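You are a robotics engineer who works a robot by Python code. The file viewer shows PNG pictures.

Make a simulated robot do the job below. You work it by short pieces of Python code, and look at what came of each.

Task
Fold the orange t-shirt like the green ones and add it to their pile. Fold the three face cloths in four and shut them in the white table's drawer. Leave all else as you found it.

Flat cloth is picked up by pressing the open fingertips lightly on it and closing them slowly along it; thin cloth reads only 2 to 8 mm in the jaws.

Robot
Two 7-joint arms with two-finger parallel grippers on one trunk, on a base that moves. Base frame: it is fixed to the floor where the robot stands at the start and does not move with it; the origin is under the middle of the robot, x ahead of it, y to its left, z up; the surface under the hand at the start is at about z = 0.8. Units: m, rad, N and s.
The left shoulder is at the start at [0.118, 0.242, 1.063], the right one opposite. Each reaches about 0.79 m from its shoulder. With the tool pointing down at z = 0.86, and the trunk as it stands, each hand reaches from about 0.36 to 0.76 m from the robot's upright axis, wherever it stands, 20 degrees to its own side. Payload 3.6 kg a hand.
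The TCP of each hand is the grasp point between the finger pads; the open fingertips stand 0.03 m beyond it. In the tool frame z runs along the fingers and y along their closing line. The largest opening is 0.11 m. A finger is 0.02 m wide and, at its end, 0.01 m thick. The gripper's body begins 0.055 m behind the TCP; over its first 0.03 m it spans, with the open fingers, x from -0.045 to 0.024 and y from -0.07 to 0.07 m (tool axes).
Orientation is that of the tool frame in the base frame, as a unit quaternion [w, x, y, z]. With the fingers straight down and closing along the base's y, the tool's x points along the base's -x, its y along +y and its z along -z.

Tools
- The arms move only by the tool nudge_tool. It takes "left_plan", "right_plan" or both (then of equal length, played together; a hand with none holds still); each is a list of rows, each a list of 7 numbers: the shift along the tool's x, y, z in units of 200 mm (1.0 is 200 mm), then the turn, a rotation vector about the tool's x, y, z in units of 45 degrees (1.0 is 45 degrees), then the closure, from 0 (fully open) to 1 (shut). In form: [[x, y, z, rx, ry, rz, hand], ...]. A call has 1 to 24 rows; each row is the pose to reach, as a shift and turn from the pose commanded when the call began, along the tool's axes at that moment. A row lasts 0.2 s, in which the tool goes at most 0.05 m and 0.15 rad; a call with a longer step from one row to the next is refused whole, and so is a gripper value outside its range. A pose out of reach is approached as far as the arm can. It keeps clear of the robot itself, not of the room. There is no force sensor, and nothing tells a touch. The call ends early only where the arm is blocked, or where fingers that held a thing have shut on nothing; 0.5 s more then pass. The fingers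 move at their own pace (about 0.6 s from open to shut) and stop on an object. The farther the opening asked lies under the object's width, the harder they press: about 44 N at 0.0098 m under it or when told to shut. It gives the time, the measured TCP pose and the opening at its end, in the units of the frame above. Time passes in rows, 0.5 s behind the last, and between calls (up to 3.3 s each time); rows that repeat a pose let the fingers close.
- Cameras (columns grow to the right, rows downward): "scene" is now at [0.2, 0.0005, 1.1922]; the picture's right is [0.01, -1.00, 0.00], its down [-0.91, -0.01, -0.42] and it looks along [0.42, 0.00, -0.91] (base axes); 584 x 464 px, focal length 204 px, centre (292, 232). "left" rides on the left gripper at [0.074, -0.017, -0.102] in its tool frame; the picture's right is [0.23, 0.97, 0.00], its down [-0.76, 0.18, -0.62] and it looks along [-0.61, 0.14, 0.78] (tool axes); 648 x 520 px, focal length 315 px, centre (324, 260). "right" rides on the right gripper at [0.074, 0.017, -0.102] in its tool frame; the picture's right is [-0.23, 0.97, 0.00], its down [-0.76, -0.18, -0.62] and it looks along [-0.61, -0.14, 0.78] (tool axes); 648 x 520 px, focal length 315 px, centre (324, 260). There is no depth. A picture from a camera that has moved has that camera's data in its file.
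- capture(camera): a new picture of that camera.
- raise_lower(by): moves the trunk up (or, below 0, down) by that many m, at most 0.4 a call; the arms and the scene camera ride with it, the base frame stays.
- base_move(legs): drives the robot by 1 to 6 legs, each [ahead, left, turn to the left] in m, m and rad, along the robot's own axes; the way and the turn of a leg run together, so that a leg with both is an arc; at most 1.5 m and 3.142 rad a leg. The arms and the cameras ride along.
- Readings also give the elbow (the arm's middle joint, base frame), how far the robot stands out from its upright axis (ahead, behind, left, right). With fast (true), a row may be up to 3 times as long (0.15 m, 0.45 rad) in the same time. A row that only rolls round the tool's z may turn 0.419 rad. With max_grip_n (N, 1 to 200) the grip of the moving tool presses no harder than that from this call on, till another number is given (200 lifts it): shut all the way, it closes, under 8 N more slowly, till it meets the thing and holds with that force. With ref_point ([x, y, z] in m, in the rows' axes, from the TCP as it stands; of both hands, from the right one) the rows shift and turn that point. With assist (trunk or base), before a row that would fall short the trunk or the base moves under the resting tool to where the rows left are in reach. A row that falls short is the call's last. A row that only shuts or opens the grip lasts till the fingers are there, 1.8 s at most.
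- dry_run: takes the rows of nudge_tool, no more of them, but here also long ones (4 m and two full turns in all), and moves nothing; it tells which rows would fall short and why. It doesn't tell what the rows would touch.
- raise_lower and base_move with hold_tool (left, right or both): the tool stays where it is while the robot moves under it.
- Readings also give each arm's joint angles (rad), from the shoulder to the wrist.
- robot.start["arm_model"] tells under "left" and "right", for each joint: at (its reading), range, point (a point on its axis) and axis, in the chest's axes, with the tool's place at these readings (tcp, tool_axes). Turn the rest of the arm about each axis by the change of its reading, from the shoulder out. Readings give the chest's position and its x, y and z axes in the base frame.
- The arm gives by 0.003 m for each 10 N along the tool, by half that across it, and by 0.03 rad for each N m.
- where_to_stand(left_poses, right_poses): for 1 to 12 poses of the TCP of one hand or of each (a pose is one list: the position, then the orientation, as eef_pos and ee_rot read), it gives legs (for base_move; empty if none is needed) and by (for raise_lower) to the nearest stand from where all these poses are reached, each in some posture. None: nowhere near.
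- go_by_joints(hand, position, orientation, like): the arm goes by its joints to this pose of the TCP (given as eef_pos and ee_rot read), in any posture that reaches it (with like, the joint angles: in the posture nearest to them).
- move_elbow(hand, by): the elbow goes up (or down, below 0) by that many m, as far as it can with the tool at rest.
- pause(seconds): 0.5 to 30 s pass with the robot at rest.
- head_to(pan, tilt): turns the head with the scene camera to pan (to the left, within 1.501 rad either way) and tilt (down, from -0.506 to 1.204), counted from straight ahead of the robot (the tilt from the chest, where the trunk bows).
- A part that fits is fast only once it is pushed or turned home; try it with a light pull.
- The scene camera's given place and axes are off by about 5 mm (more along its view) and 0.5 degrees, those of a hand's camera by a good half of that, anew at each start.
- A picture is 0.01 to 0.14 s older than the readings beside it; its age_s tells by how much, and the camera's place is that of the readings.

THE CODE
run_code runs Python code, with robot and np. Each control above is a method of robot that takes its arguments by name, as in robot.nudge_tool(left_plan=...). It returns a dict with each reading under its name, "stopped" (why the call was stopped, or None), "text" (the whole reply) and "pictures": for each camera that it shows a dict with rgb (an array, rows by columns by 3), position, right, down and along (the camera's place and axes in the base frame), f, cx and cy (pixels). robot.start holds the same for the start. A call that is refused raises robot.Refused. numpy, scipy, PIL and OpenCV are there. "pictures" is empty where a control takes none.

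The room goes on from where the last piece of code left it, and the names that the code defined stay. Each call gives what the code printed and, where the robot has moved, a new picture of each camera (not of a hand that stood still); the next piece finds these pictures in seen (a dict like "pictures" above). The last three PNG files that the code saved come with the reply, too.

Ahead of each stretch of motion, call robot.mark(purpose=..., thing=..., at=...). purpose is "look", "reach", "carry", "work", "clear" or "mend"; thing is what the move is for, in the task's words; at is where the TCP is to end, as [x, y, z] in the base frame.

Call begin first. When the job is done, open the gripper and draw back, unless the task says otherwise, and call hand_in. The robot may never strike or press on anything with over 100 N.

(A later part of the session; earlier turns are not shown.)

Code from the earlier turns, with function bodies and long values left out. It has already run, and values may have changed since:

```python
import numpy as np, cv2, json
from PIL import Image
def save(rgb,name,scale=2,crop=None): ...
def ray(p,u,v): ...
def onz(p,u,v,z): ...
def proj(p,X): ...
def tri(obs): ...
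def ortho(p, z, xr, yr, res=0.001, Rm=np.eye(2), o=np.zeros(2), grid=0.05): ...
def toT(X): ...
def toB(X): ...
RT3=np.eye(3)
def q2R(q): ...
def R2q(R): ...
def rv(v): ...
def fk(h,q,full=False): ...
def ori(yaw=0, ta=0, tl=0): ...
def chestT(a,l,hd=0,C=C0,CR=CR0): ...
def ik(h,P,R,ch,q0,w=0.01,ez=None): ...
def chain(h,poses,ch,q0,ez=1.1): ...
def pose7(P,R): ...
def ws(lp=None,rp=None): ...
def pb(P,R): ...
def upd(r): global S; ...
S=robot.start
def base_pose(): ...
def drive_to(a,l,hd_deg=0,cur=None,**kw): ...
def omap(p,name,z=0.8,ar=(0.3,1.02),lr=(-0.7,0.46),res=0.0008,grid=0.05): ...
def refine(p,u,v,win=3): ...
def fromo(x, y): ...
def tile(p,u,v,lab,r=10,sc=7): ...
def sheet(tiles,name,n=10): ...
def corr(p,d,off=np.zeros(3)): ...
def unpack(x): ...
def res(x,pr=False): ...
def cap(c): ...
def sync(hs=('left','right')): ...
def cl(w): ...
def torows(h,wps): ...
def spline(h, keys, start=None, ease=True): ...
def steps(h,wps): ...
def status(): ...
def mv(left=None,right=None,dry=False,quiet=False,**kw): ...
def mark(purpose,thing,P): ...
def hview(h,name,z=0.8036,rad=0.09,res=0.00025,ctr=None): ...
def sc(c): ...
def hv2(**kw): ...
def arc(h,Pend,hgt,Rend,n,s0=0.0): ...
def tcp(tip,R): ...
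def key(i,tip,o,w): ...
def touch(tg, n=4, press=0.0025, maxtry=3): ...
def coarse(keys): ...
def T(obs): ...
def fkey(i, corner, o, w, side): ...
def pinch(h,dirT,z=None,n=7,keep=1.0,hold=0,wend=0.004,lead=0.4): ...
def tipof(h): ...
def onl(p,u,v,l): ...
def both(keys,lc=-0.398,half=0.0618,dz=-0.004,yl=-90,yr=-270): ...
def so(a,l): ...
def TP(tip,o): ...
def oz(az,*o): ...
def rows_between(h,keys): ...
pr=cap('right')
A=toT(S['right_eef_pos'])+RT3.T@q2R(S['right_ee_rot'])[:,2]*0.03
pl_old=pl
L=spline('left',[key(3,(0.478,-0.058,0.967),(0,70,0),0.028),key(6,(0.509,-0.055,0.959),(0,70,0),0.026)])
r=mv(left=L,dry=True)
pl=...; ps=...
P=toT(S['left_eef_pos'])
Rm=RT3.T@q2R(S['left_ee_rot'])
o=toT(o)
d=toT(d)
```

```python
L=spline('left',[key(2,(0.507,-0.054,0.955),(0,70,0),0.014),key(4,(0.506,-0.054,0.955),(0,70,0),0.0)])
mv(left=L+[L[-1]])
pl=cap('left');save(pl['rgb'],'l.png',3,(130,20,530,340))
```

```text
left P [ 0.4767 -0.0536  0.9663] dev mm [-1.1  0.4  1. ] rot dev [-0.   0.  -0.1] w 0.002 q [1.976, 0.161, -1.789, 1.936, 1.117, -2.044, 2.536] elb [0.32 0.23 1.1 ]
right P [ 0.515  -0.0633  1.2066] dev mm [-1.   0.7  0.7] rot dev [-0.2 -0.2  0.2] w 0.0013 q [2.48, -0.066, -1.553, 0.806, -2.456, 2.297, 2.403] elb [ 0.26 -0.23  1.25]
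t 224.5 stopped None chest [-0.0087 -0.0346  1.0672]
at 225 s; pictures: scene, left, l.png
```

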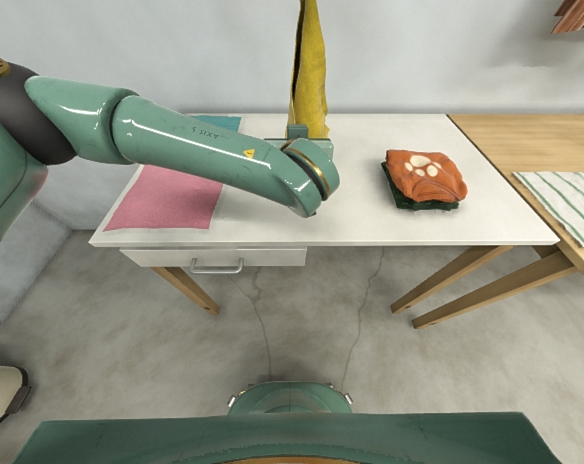

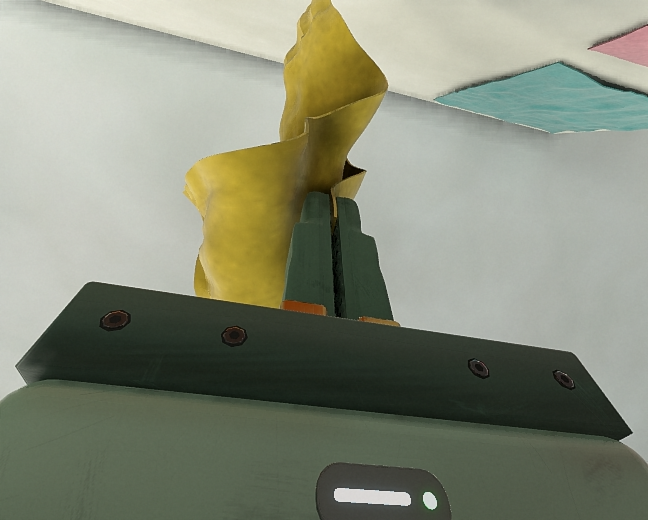

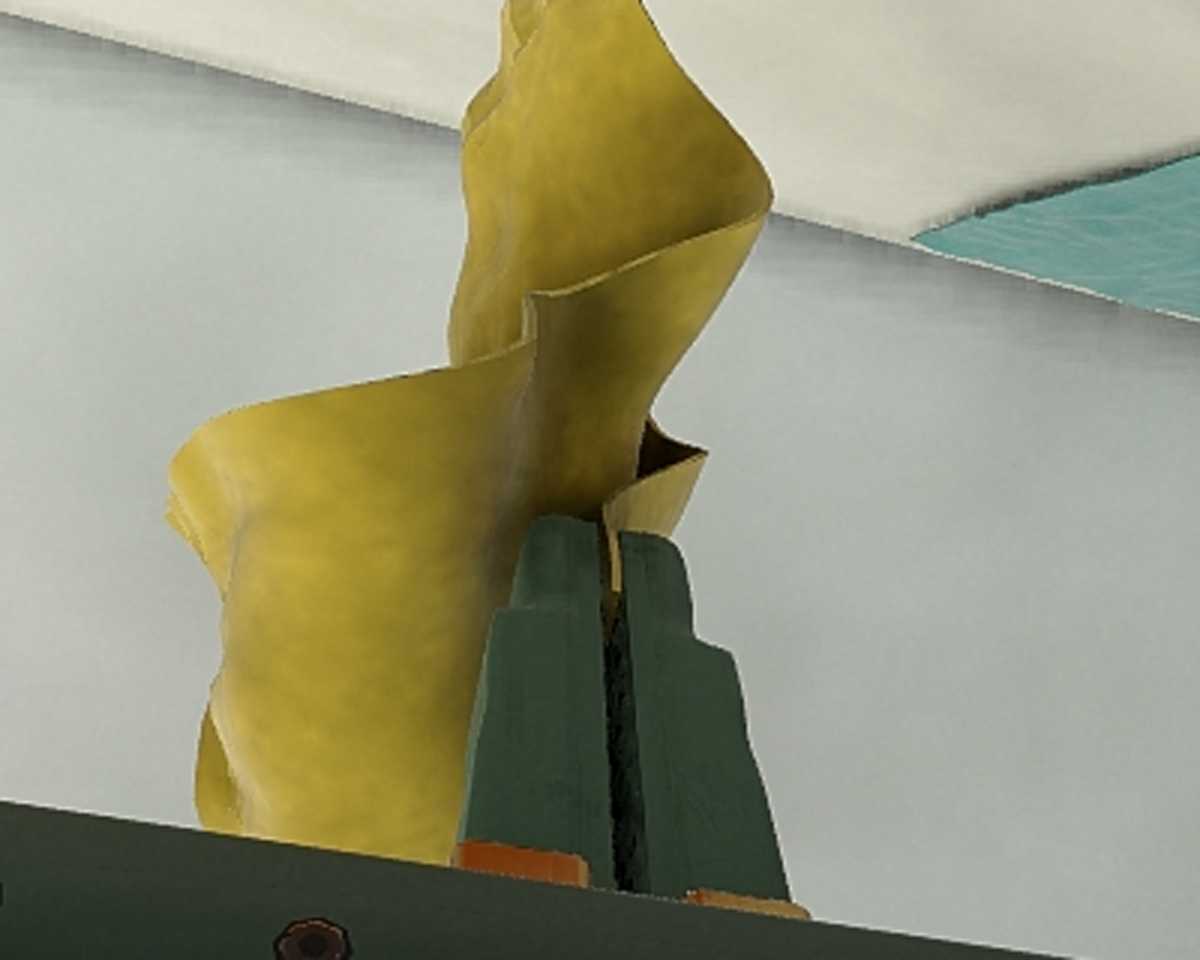

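```python
mark('work','yellow face cloth',(0.44,0.08,1.11))
L=spline('left',[key(7,(0.475,0.035,1.02),(-45,40,-25),0),key(16,(0.45,0.080,1.085),(-90,18,-10),0)])
R=spline('right',[key(7,(0.495,-0.105,1.16),(-298,24,0),0),key(16,(0.45,-0.142,1.081),(-270,18,14),0)])
print([round(float(np.linalg.norm(a[0]+a[1][:,2]*.03-b[0]-b[1][:,2]*.03)),3) for a,b in zip(L,R)])
r=mv(left=L,right=R,dry=True)
if 'every row is in reach' in r['text']:
    mv(left=L,right=R)
    ps=cap('scene'); save(ps['rgb'],'s.png',2)
```

```text
[0.221, 0.214, 0.207, 0.202, 0.2, 0.199, 0.199, 0.198, 0.196, 0.196, 0.198, 0.201, 0.206, 0.212, 0.218, 0.222]
left 16 max step [0.023 0.115]
right 16 max step [0.014 0.057]
every row is in reach
left P [0.439  0.0859 1.114 ] dev mm [-1.7  0.8  0.9] rot dev [ 0.1 -0.3  0.2] w 0.002 q [2.442, 0.599, -1.609, 1.682, 2.452, -1.824, 0.126] elb [0.24 0.36 1.21]
right P [ 0.4398 -0.1478  1.1098] dev mm [-1.   1.4  1.1] rot dev [ 0.1  0.2 -0.3] w 0.0013 q [2.155, 0.579, -1.239, 1.691, -2.135, 2.066, 2.051] elb [ 0.27 -0.42  1.15]
t 228.8 stopped None chest [-0.0081 -0.0346  1.0654]
at 229 s; pictures: scene, right, left, s.png
```

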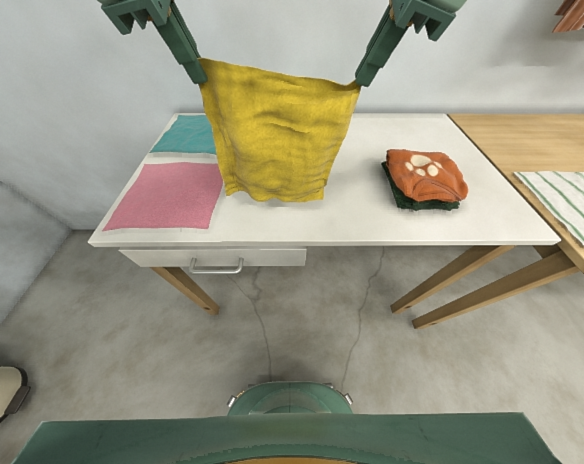

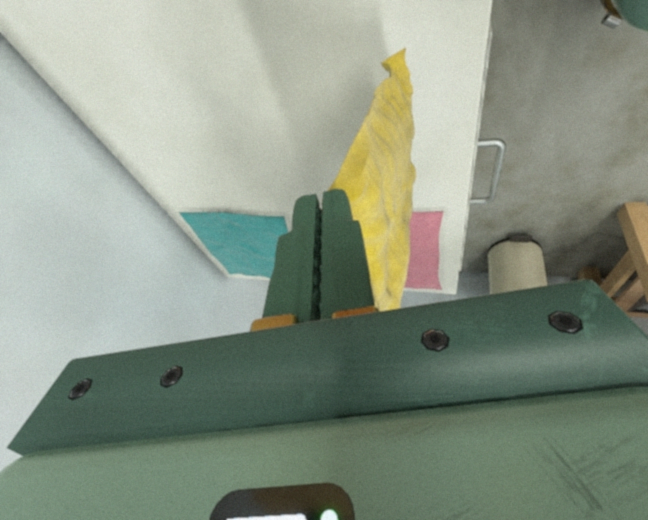

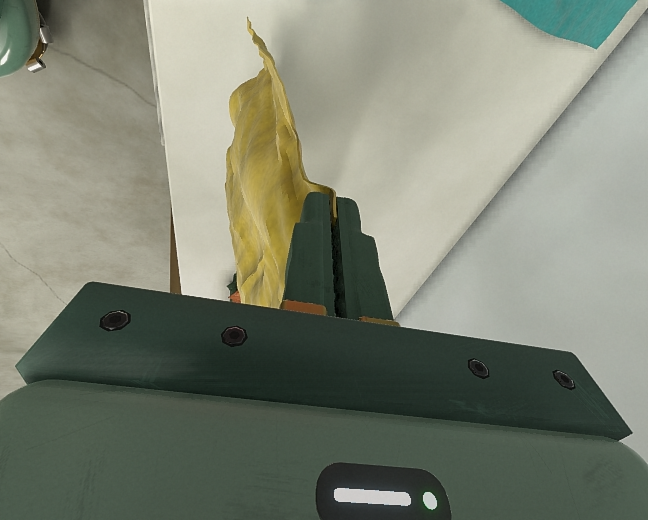

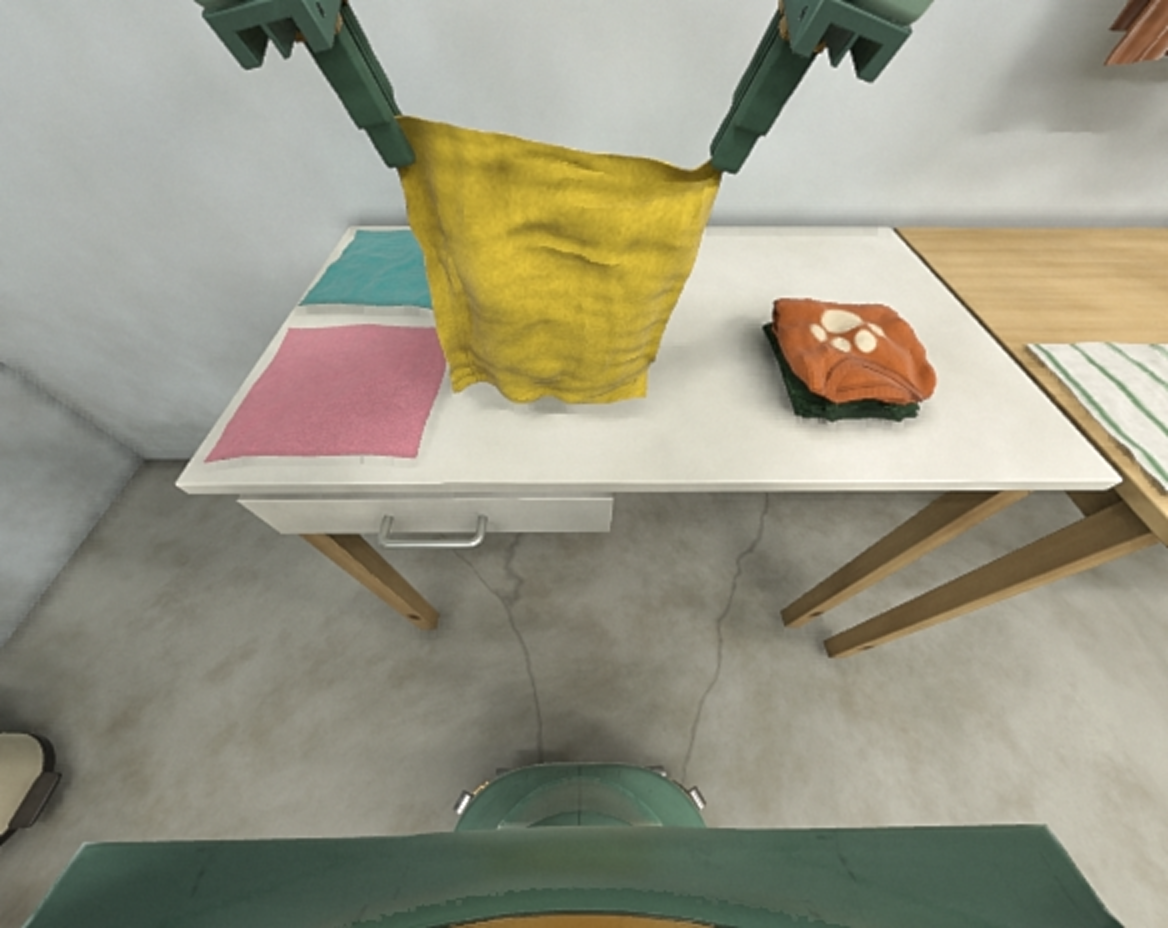

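```python
def two(keys,lL,lR,leanL=-8,leanR=10,dz=-0.004,daR=0.0,dzR=0.0):
    L=spline('left',[key(i,(a,lL,z),(-90,ta,leanL),w) for i,a,z,ta,w in keys])
    R=spline('right',[key(i,(a+daR,lR,z+dz+dzR),(-270,ta,leanR),w) for i,a,z,ta,w in keys])
    return L,R
mark('work','yellow face cloth',(0.58,0.08,0.90))
L,R=two([(5,0.378,1.058,14,0),(8,0.39,1.025,12,0),(12,0.465,0.955,12,0),(17,0.585,0.875,14,0)],0.080,-0.143,dzR=0.008)
r=mv(left=L,right=R,dry=True)
if 'every row is in reach' in r['text']:
    mv(left=L,right=R)
    ps=cap('scene'); omap(ps,'m.png',z=0.802,ar=(0.32,0.70),lr=(-0.25,0.2),res=0.0005)
```

```text
left 17 max step [0.035 0.016]
right 17 max step [0.035 0.02 ]
every row is in reach
left P [0.5768 0.0847 0.9043] dev mm [-1.   0.6  0.5] rot dev [-0.1 -0.2 -0.1] w 0.002 q [1.934, 0.391, -1.63, 1.197, 2.026, -1.548, -0.302] elb [0.31 0.3  1.09]
right P [ 0.5753 -0.1478  0.9087] dev mm [-2.5  0.3  1. ] rot dev [-0.1  0.2  0.2] w 0.0013 q [1.806, 0.379, -1.386, 1.194, -2.243, 1.703, 1.852] elb [ 0.31 -0.36  1.05]
t 233.0 stopped None chest [-0.0084 -0.0346  1.0666]
at 233 s; pictures: scene, right, left, m.png
```

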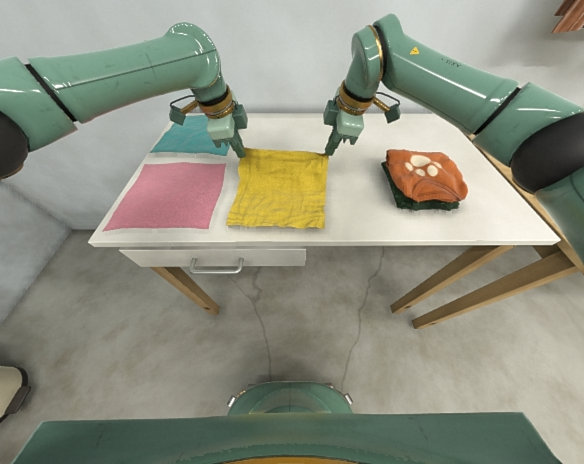

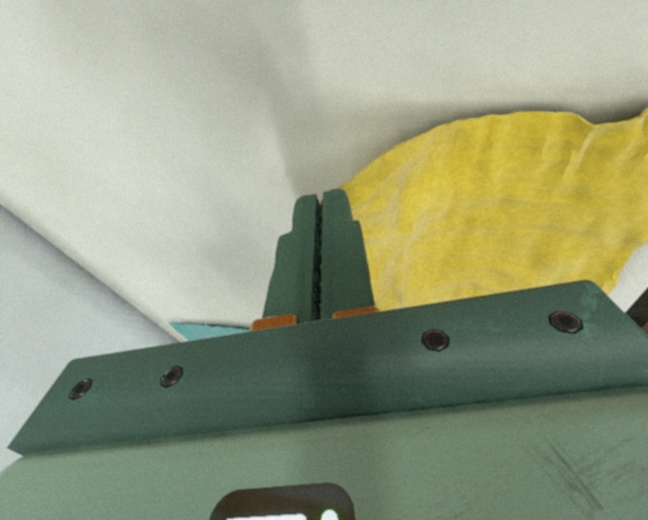

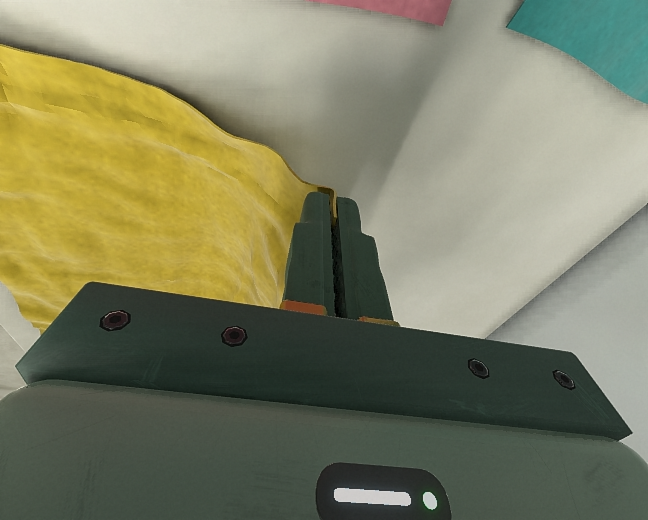

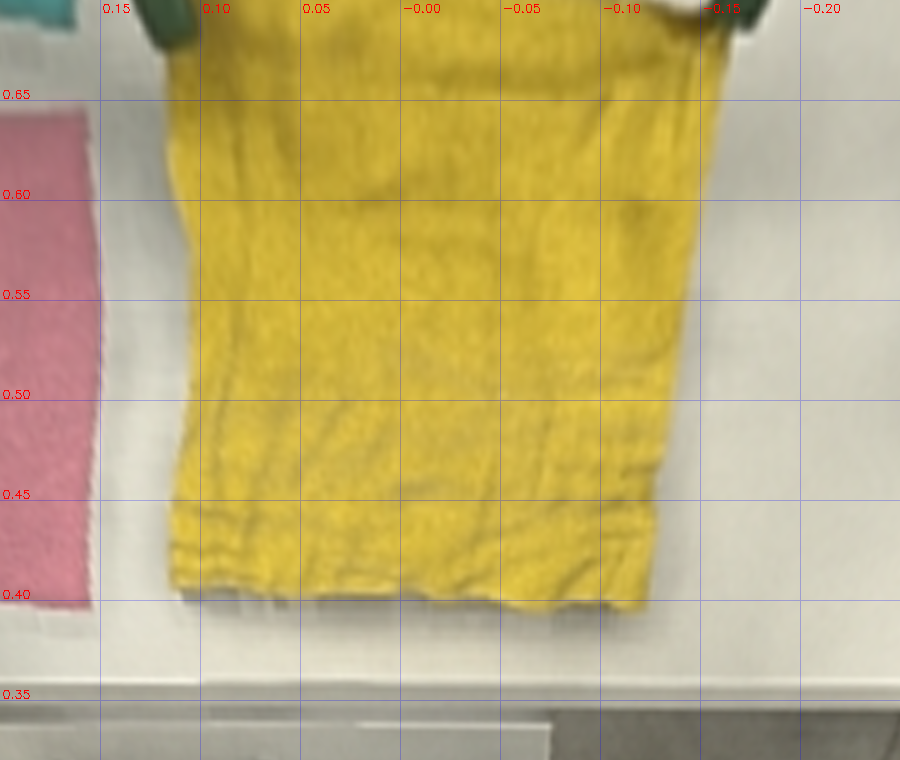

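```python
mark('work','yellow face cloth',(0.40,0.10,0.84))
L=spline('left',[key(4,(0.535,0.087,0.898),(-90,22,-8),0),key(9,(0.462,0.097,0.877),(-90,34,-8),0),key(14,(0.421,0.101,0.816),(-90,42,-6),0)])
R=spline('right',[key(4,(0.528,-0.135,0.90),(-270,22,10),0),key(9,(0.450,-0.124,0.877),(-270,34,12),0),key(14,(0.406,-0.119,0.813),(-268,42,12),0)])
r=mv(left=L,right=R,dry=True)
if 'every row is in reach' in r['text']:
    mv(left=L,right=R)
    ps=cap('scene'); omap(ps,'m.png',z=0.804,ar=(0.32,0.62),lr=(-0.25,0.2),res=0.0005); hv2(z=0.804,rad=0.09)
```

```text
left 14 max step [0.019 0.042]
right 14 max step [0.02  0.042]
right hand would fall short: row 13, 14 (row 13: joint 5, 7 at its end (1 is at the shoulder); short by 0.015 m and 0.035 rad; another posture of the arm reaches the last pose; with assist the robot looks for a place from which the rows are in reach)
at 233 s; pictures: scene
```

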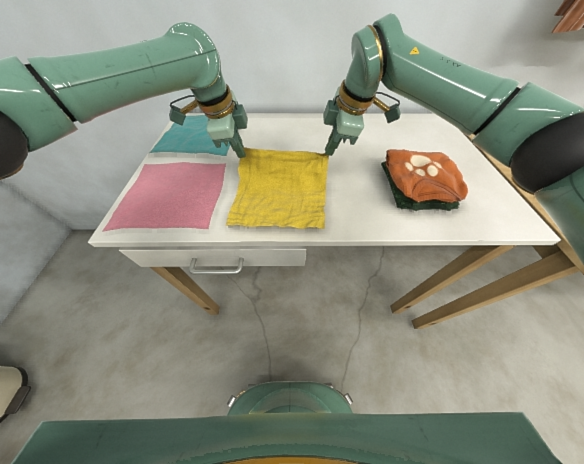

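```python
R=spline('right',[key(4,(0.528,-0.135,0.90),oz(4,-270,22,8),0),key(9,(0.450,-0.124,0.877),oz(14,-270,33,4),0),key(14,(0.406,-0.118,0.813),oz(22,-270,40,0),0)])
r=mv(left=L,right=R,dry=True)
if 'every row is in reach' in r['text']:
    mv(left=L,right=R)
    ps=cap('scene'); omap(ps,'m.png',z=0.804,ar=(0.32,0.62),lr=(-0.25,0.2),res=0.0005); hv2(z=0.804,rad=0.09)
```

```text
left 14 max step [0.019 0.042]
right 14 max step [0.02 0.05]
every row is in reach
left P [0.4004 0.1043 0.8395] dev mm [-0.6  0.4  1.4] rot dev [-0.  -0.3 -0.2] w 0.002 q [1.824, 0.768, -1.878, 2.342, 1.038, -1.597, 0.684] elb [0.25 0.4  1.05]
right P [ 0.3863 -0.1247  0.8386] dev mm [-1.8  0.5  2.6] rot dev [ 0.2 -0.3  0. ] w 0.0013 q [2.072, 0.599, -2.119, 2.32, -2.868, 1.279, 2.897] elb [ 0.28 -0.43  1.11]
t 236.7 stopped None chest [-0.0091 -0.0352  1.0682]
at 237 s; pictures: scene, right, left, m.png, h.png
```

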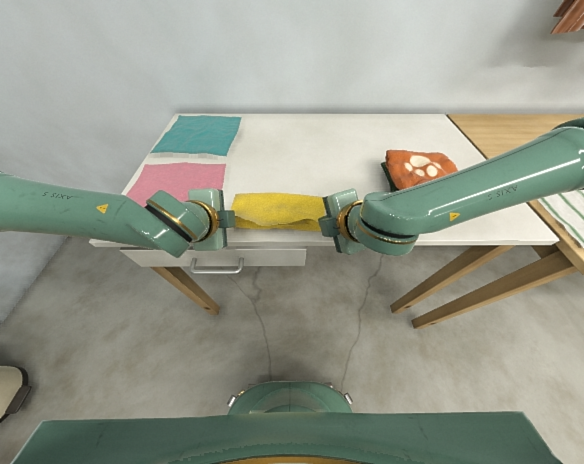

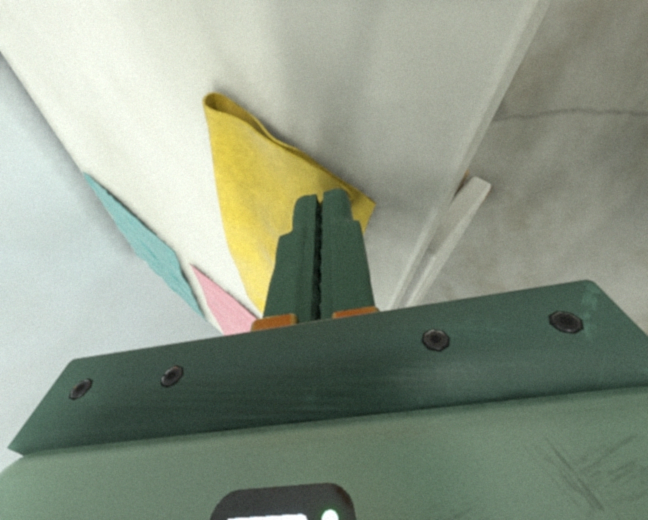

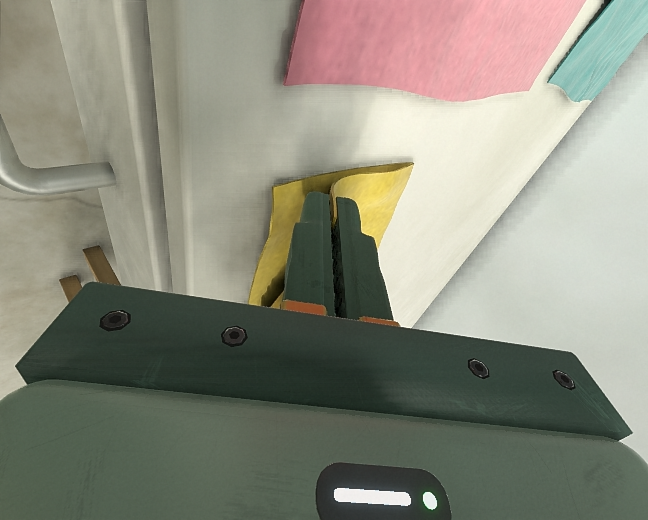

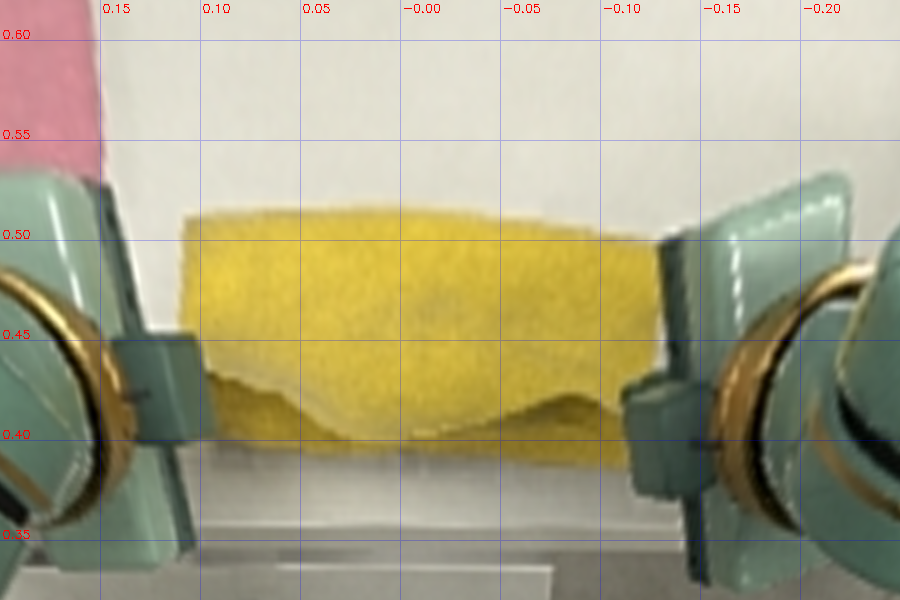

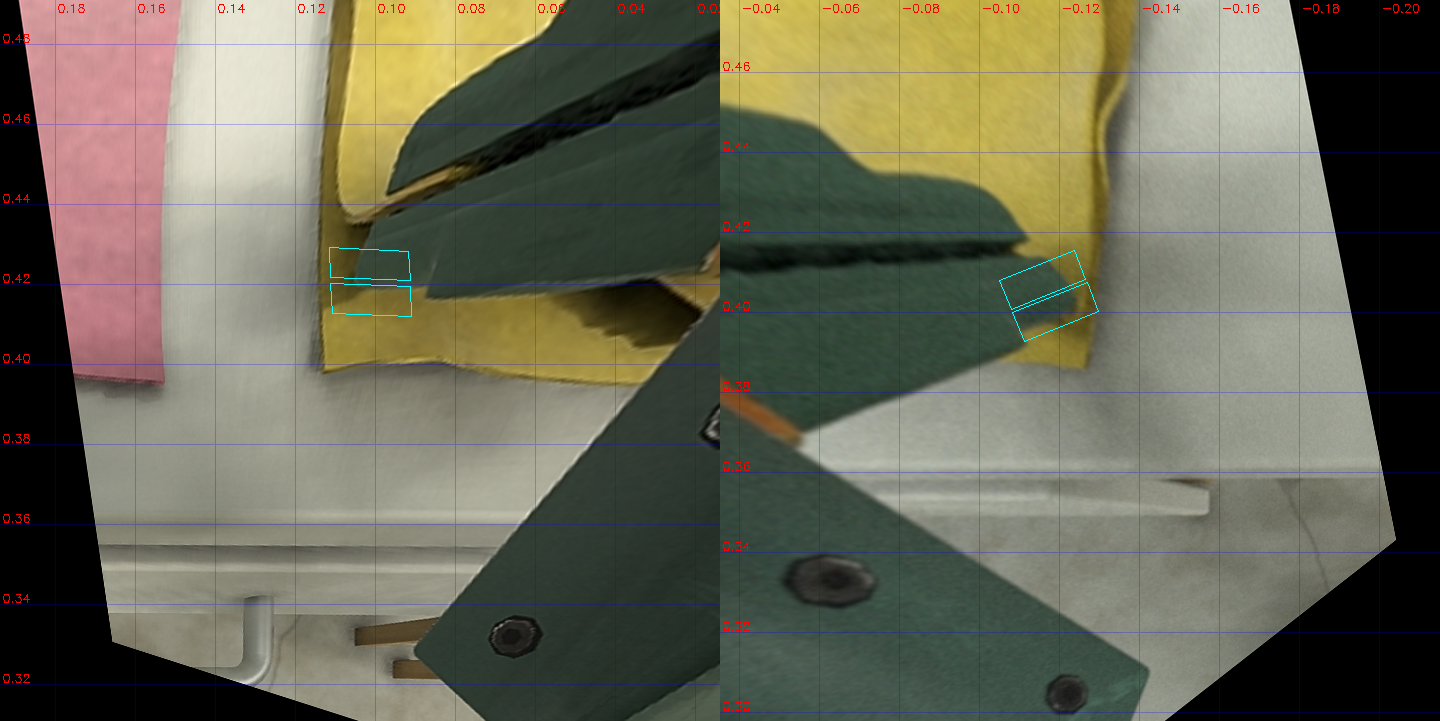

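```python
mark('clear','yellow face cloth',(0.46,0.085,0.92))
L=spline('left',[key(2,(0.423,0.101,0.821),(-90,42,-6),0.02),key(6,(0.388,0.104,0.835),(-90,33,-6),0.028),key(9,(0.39,0.10,0.875),(-90,22,-4),0.036),key(14,(0.475,0.085,0.885),(-90,4,0),0.04)])
R=spline('right',[key(2,(0.408,-0.117,0.819),oz(22,-270,40,0),0.02),key(6,(0.377,-0.131,0.833),oz(21,-270,31,0),0.028),key(9,(0.385,-0.136,0.872),oz(14,-270,20,0),0.036),key(14,(0.475,-0.15,0.881),(-270,4,0),0.04)])
r=mv(left=L,right=R,dry=True)
if 'every row is in reach' in r['text']:
    mv(left=L,right=R)
    ps=cap('scene'); omap(ps,'m.png',z=0.804,ar=(0.32,0.70),lr=(-0.25,0.45),res=0.0006); hv2(z=0.804,rad=0.11,res=0.0003)
```

```text
left 14 max step [0.026 0.065]
right 14 max step [0.026 0.076]
every row is in reach
left P [0.4713 0.0858 0.9161] dev mm [-1.6  0.8  1.2] rot dev [-0.3  0.1 -0. ] w 0.0389 q [2.066, 0.48, -1.745, 1.569, 2.253, -1.763, 0.047] elb [0.29 0.32 1.12]
right P [ 0.4703 -0.1487  0.9119] dev mm [-2.6  1.3  1. ] rot dev [0.  0.3 0.2] w 0.0396 q [2.157, 0.435, -1.888, 1.56, -1.829, 1.632, 2.145] elb [ 0.29 -0.38  1.14]
t 240.2 stopped None chest [-0.0089 -0.0344  1.0682]
at 240 s; pictures: scene, right, left, m.png, h.png
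```

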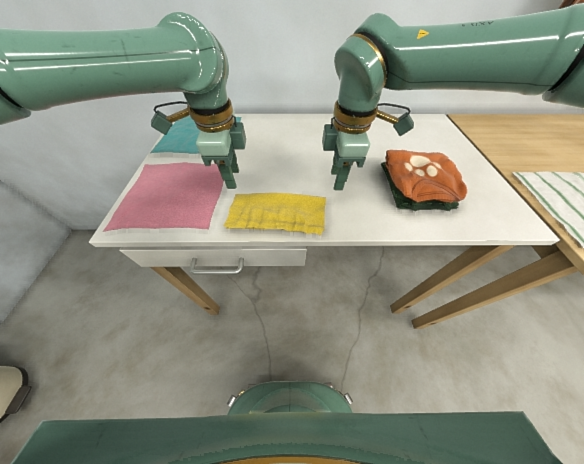

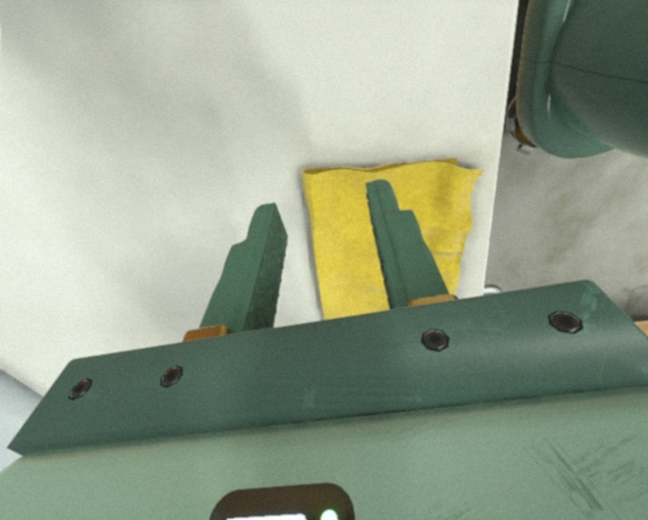

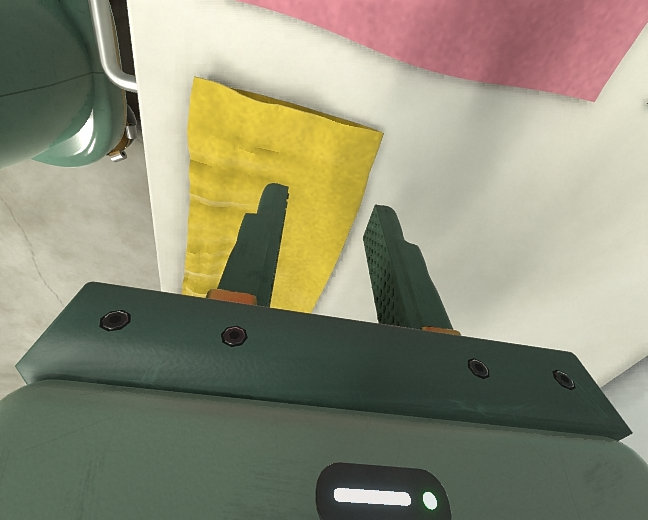

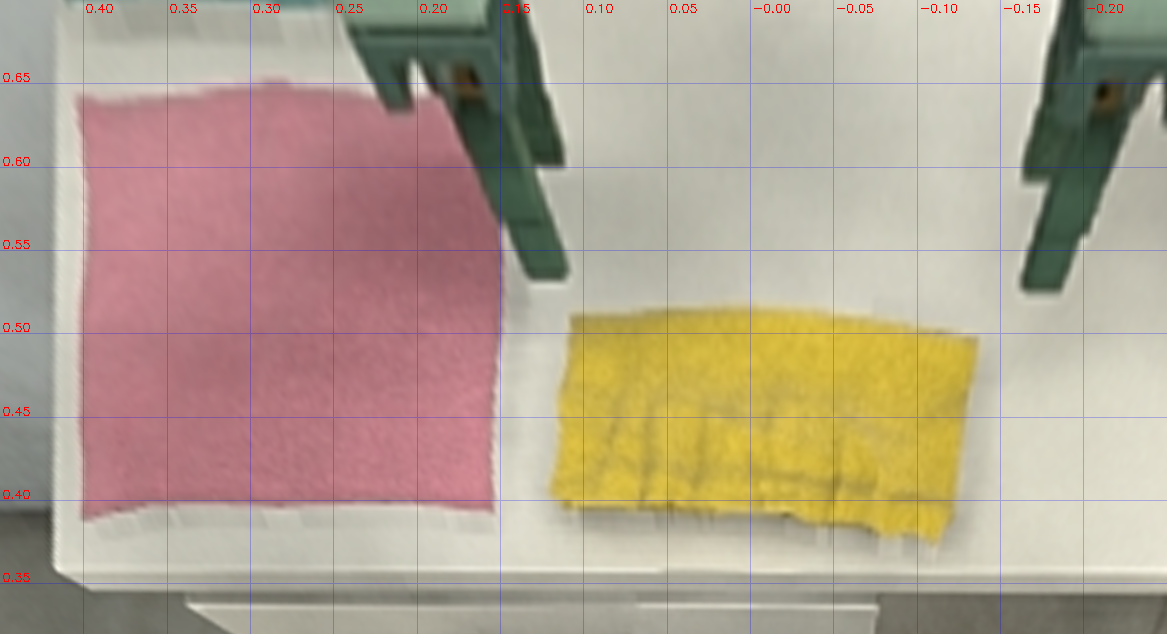

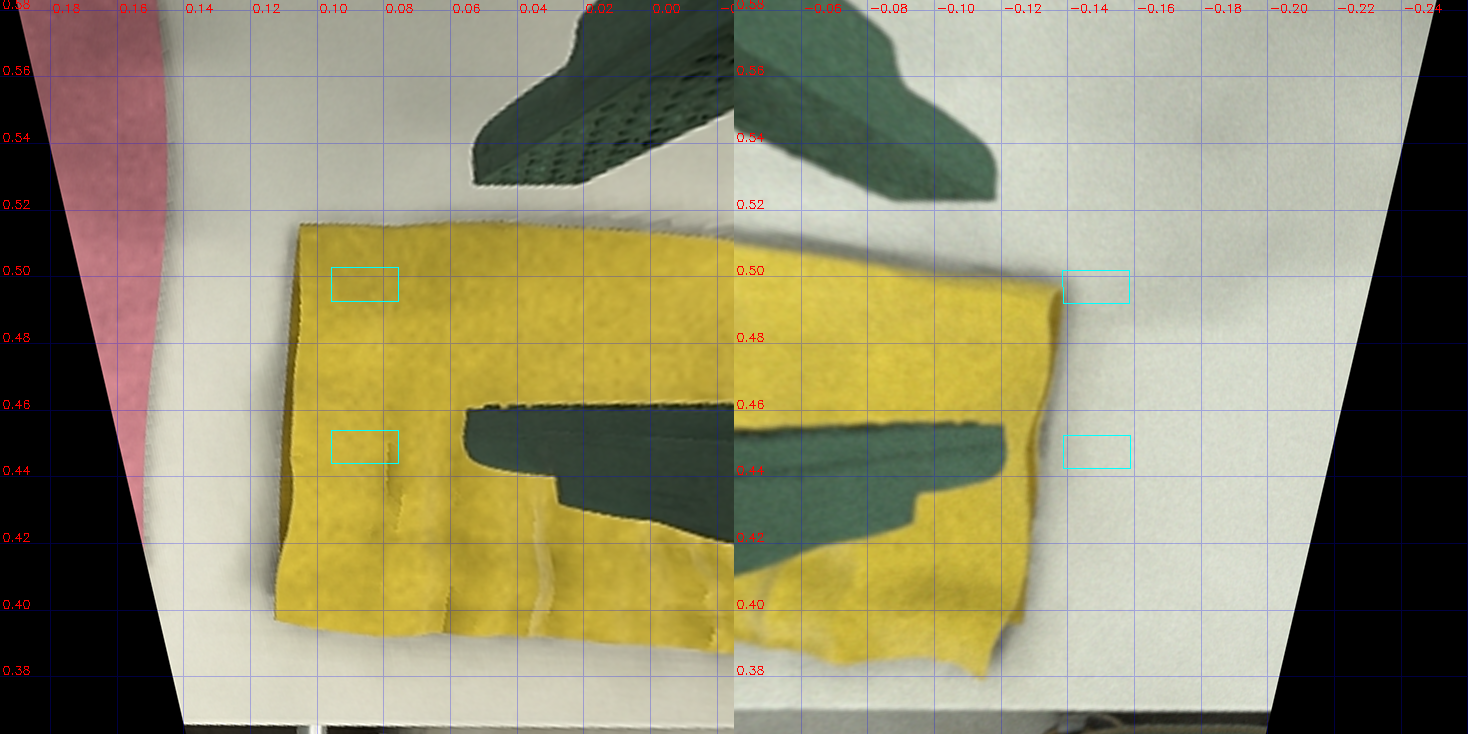

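```python
mark('reach','pink face cloth',(0.45,0.39,0.91))
drive_to(-0.13,0.275,0); sync(); status()
ps=cap('scene'); omap(ps,'m.png',z=0.802,ar=(0.32,1.0),lr=(-0.05,0.5),res=0.0007); hv2(z=0.802,rad=0.15,res=0.00045,ctr=None)
```

```text
stopped None pos [-0.1301  0.2645  0.    ] hd -0.1639391585736964
left P [0.4494 0.3833 0.916 ] dev mm [0. 0. 0.] rot dev [0. 0. 0.] w 0.0389 q [2.068, 0.48, -1.745, 1.576, 2.244, -1.759, 0.051] elb [0.27 0.62 1.12]
right P [0.4485 0.1486 0.9125] dev mm [0. 0. 0.] rot dev [0. 0. 0.] w 0.0396 q [2.159, 0.436, -1.888, 1.562, -1.833, 1.628, 2.145] elb [ 0.27 -0.09  1.14]
t 242.6 stopped None chest [-0.0313  0.2637  1.068 ]
at 243 s; pictures: scene, right, left, m.png, h.png
```

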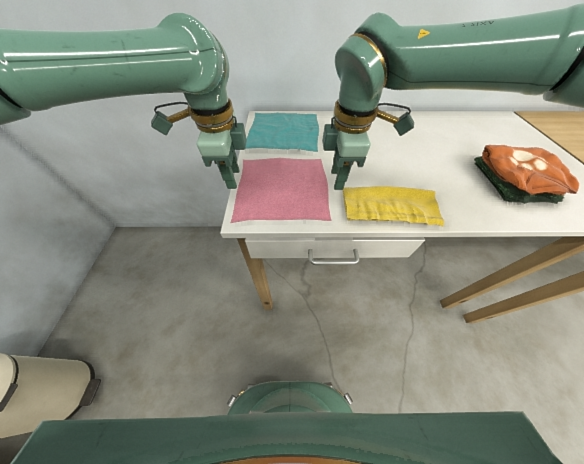

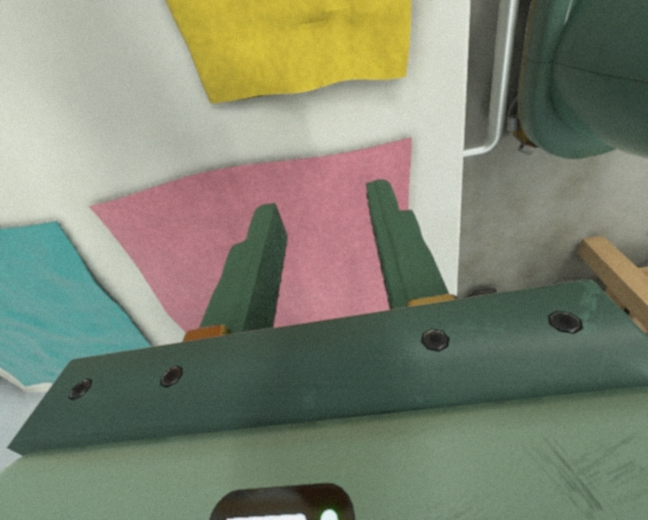

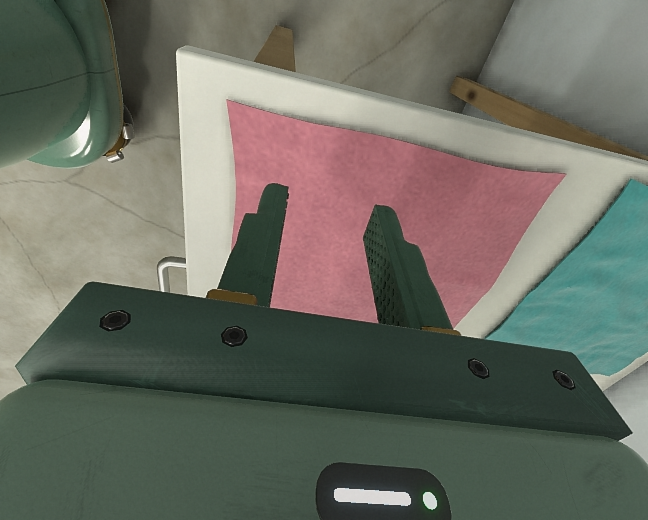

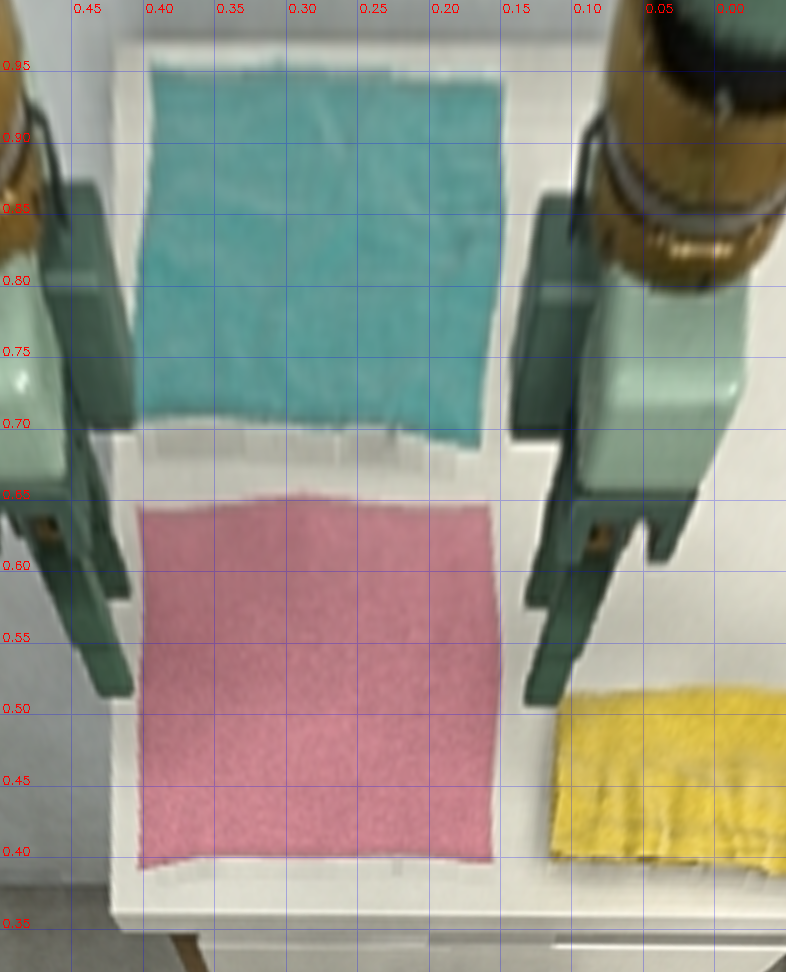

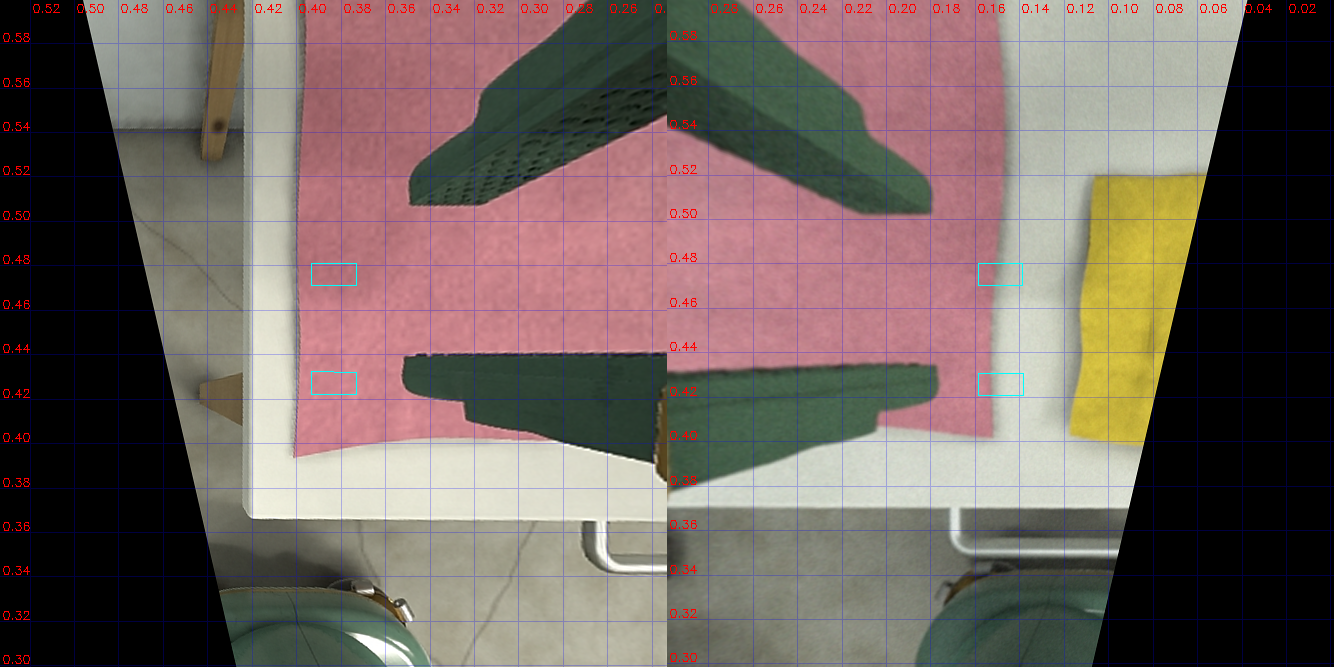

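```python
pl=cap('left');pr=cap('right')
cL=[toT(onz(pl,227,99.5,0.804)),toT(onz(pl,565.5,174,0.804))]
cR=[toT(onz(pr,411.5,138,0.800)),toT(onz(pr,91,207,0.800))]
print(cL,cR)
aL=(cL[0][0]+cL[1][0])/2; aR=(cR[0][0]+cR[1][0])/2; print(aL,aR)
mark('reach','pink face cloth',(aL,0.386,0.83))
oL=ori(-90,0,0);oR=ori(-270,0,0)
L=spline('left',[key(4,(aL-0.012,0.386,0.84),oL,0.036),key(7,(aL,0.386,0.806),oL,0.036)])
R=spline('right',[key(4,(aR-0.012,0.160,0.836),oR,0.036),key(7,(aR,0.161,0.802),oR,0.036)])
r=mv(left=L,right=R,dry=True)
if 'every row is in reach' in r['text']:
    L+=spline('left',[key(2,(aL,0.386,0.798),oL,0.036)],start=L[-1]); R+=spline('right',[key(2,(aR,0.161,0.794),oR,0.036)],start=R[-1])
    mv(left=L,right=R)
    hv2(z=0.802,rad=0.14,res=0.0004)
```

```text
[array([0.3943, 0.4019, 0.804 ]), array([0.6425, 0.4016, 0.804 ])] [array([0.4016, 0.1532, 0.8   ]), array([0.6506, 0.156 , 0.8   ])]
0.5183936057185407 0.5261257820223773
left 7 max step [0.022 0.018]
right 7 max step [0.025 0.017]
every row is in reach
left P [0.518  0.3851 0.8316] dev mm [-0.4 -0.9  3.6] rot dev [ 0.1 -0.1 -0.1] w 0.036 q [1.841, 0.29, -1.714, 1.075, 2.166, -1.733, -0.258] elb [0.3  0.57 1.06]
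right P [0.5262 0.1611 0.8288] dev mm [0.1 0.1 4.8] rot dev [-0.1 -0.6 -0.1] w 0.0356 q [1.929, 0.18, -1.929, 0.972, -1.785, 1.587, 1.847] elb [ 0.3  -0.01  1.08]
t 245.2 stopped None chest [-0.0323  0.2636  1.0682]
at 245 s; pictures: scene, right, left, h.png
```

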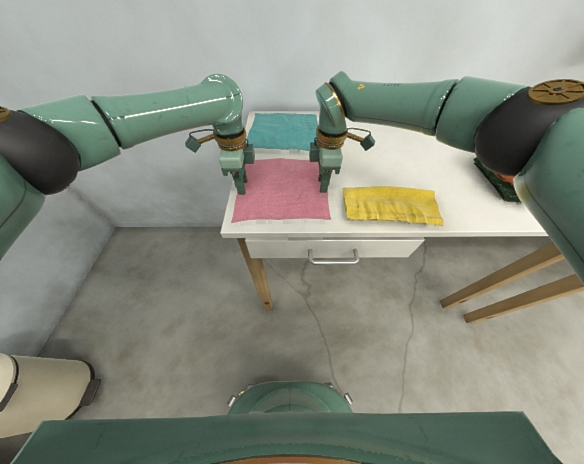

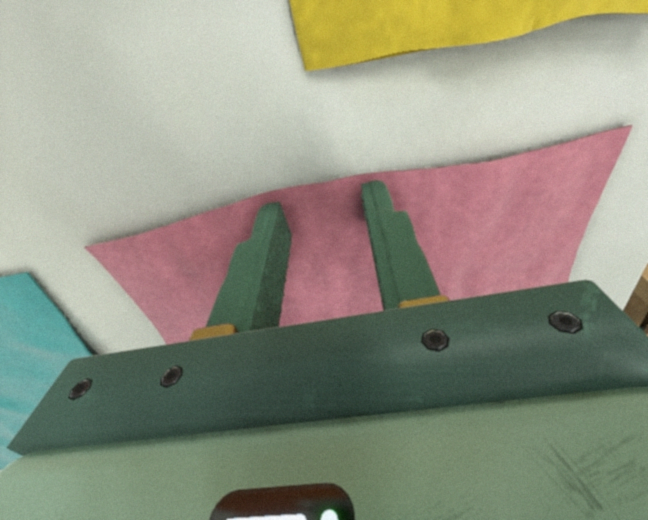

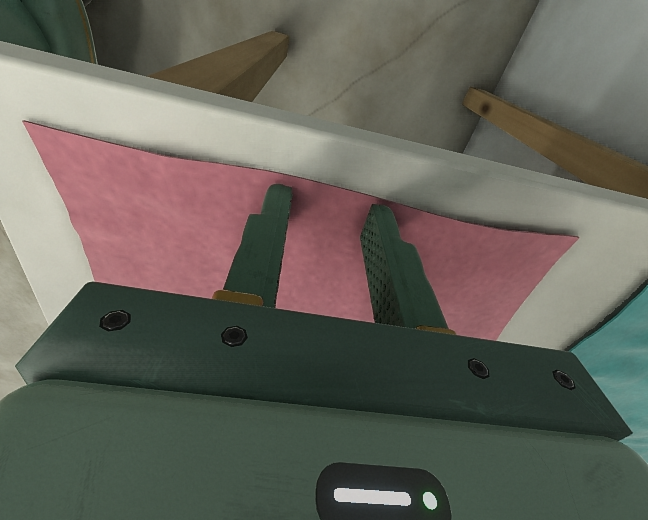

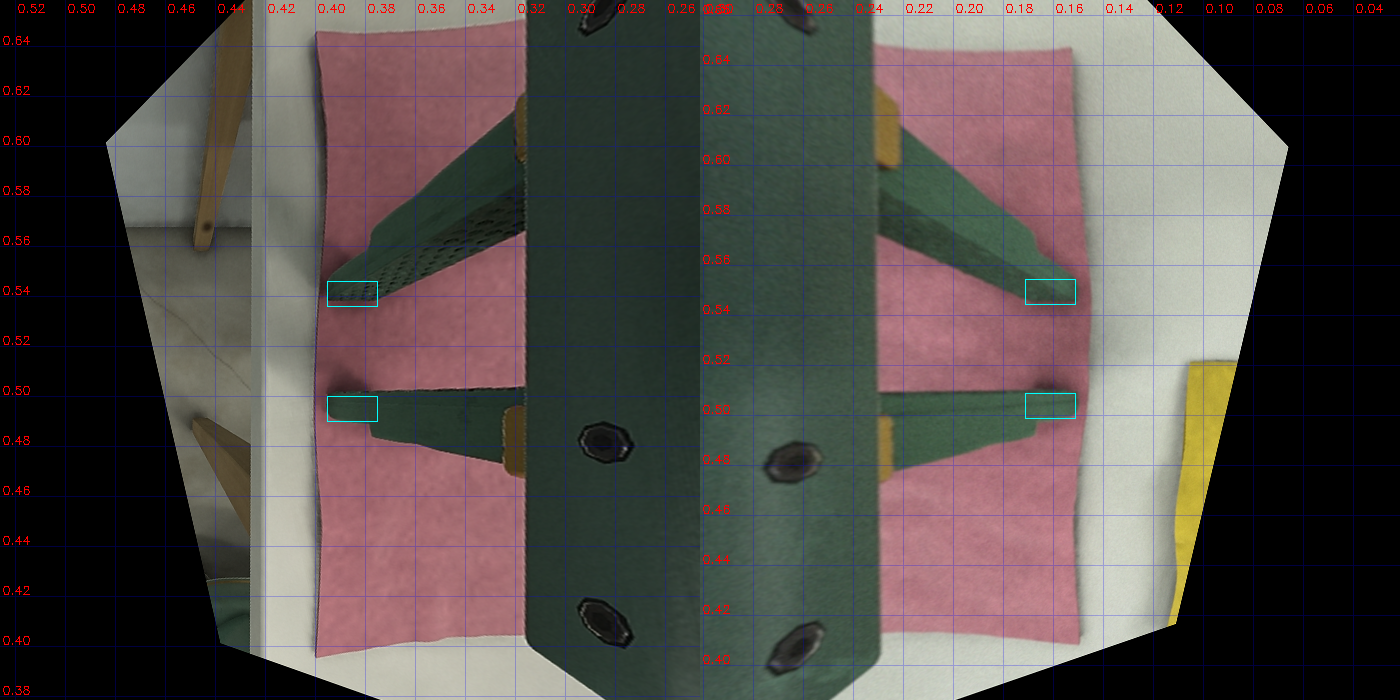

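```python
mark('work','pink face cloth',(0.518,0.386,0.83))
L=pinch('left',(0,0),z=0.8283,n=8,keep=0,hold=1); R=pinch('right',(0,0),z=0.8252,n=8,keep=0,hold=1)
mv(left=L,right=R)
pl=cap('left');pr=cap('right')
Image.fromarray(np.hstack([cv2.resize(p['rgb'][100:340,170:480],None,fx=2.4,fy=2.4,interpolation=cv2.INTER_CUBIC) for p in(pl,pr)])).save('h.png')
```

```text
left P [0.5181 0.385  0.8317] dev mm [-0.3 -1.   3.4] rot dev [-0.2 -0.1  0. ] w 0.0017 q [1.841, 0.295, -1.71, 1.08, 2.164, -1.728, -0.257] elb [0.29 0.57 1.06]
right P [0.526  0.161  0.8288] dev mm [-0.1  0.   3.6] rot dev [ 0.  -0.2  0.2] w 0.0023 q [1.929, 0.18, -1.927, 0.967, -1.78, 1.593, 1.834] elb [ 0.3  -0.01  1.08]
t 254.2 stopped None chest [-0.0319  0.2635  1.0681]
at 254 s; pictures: scene, right, left, h.png
```

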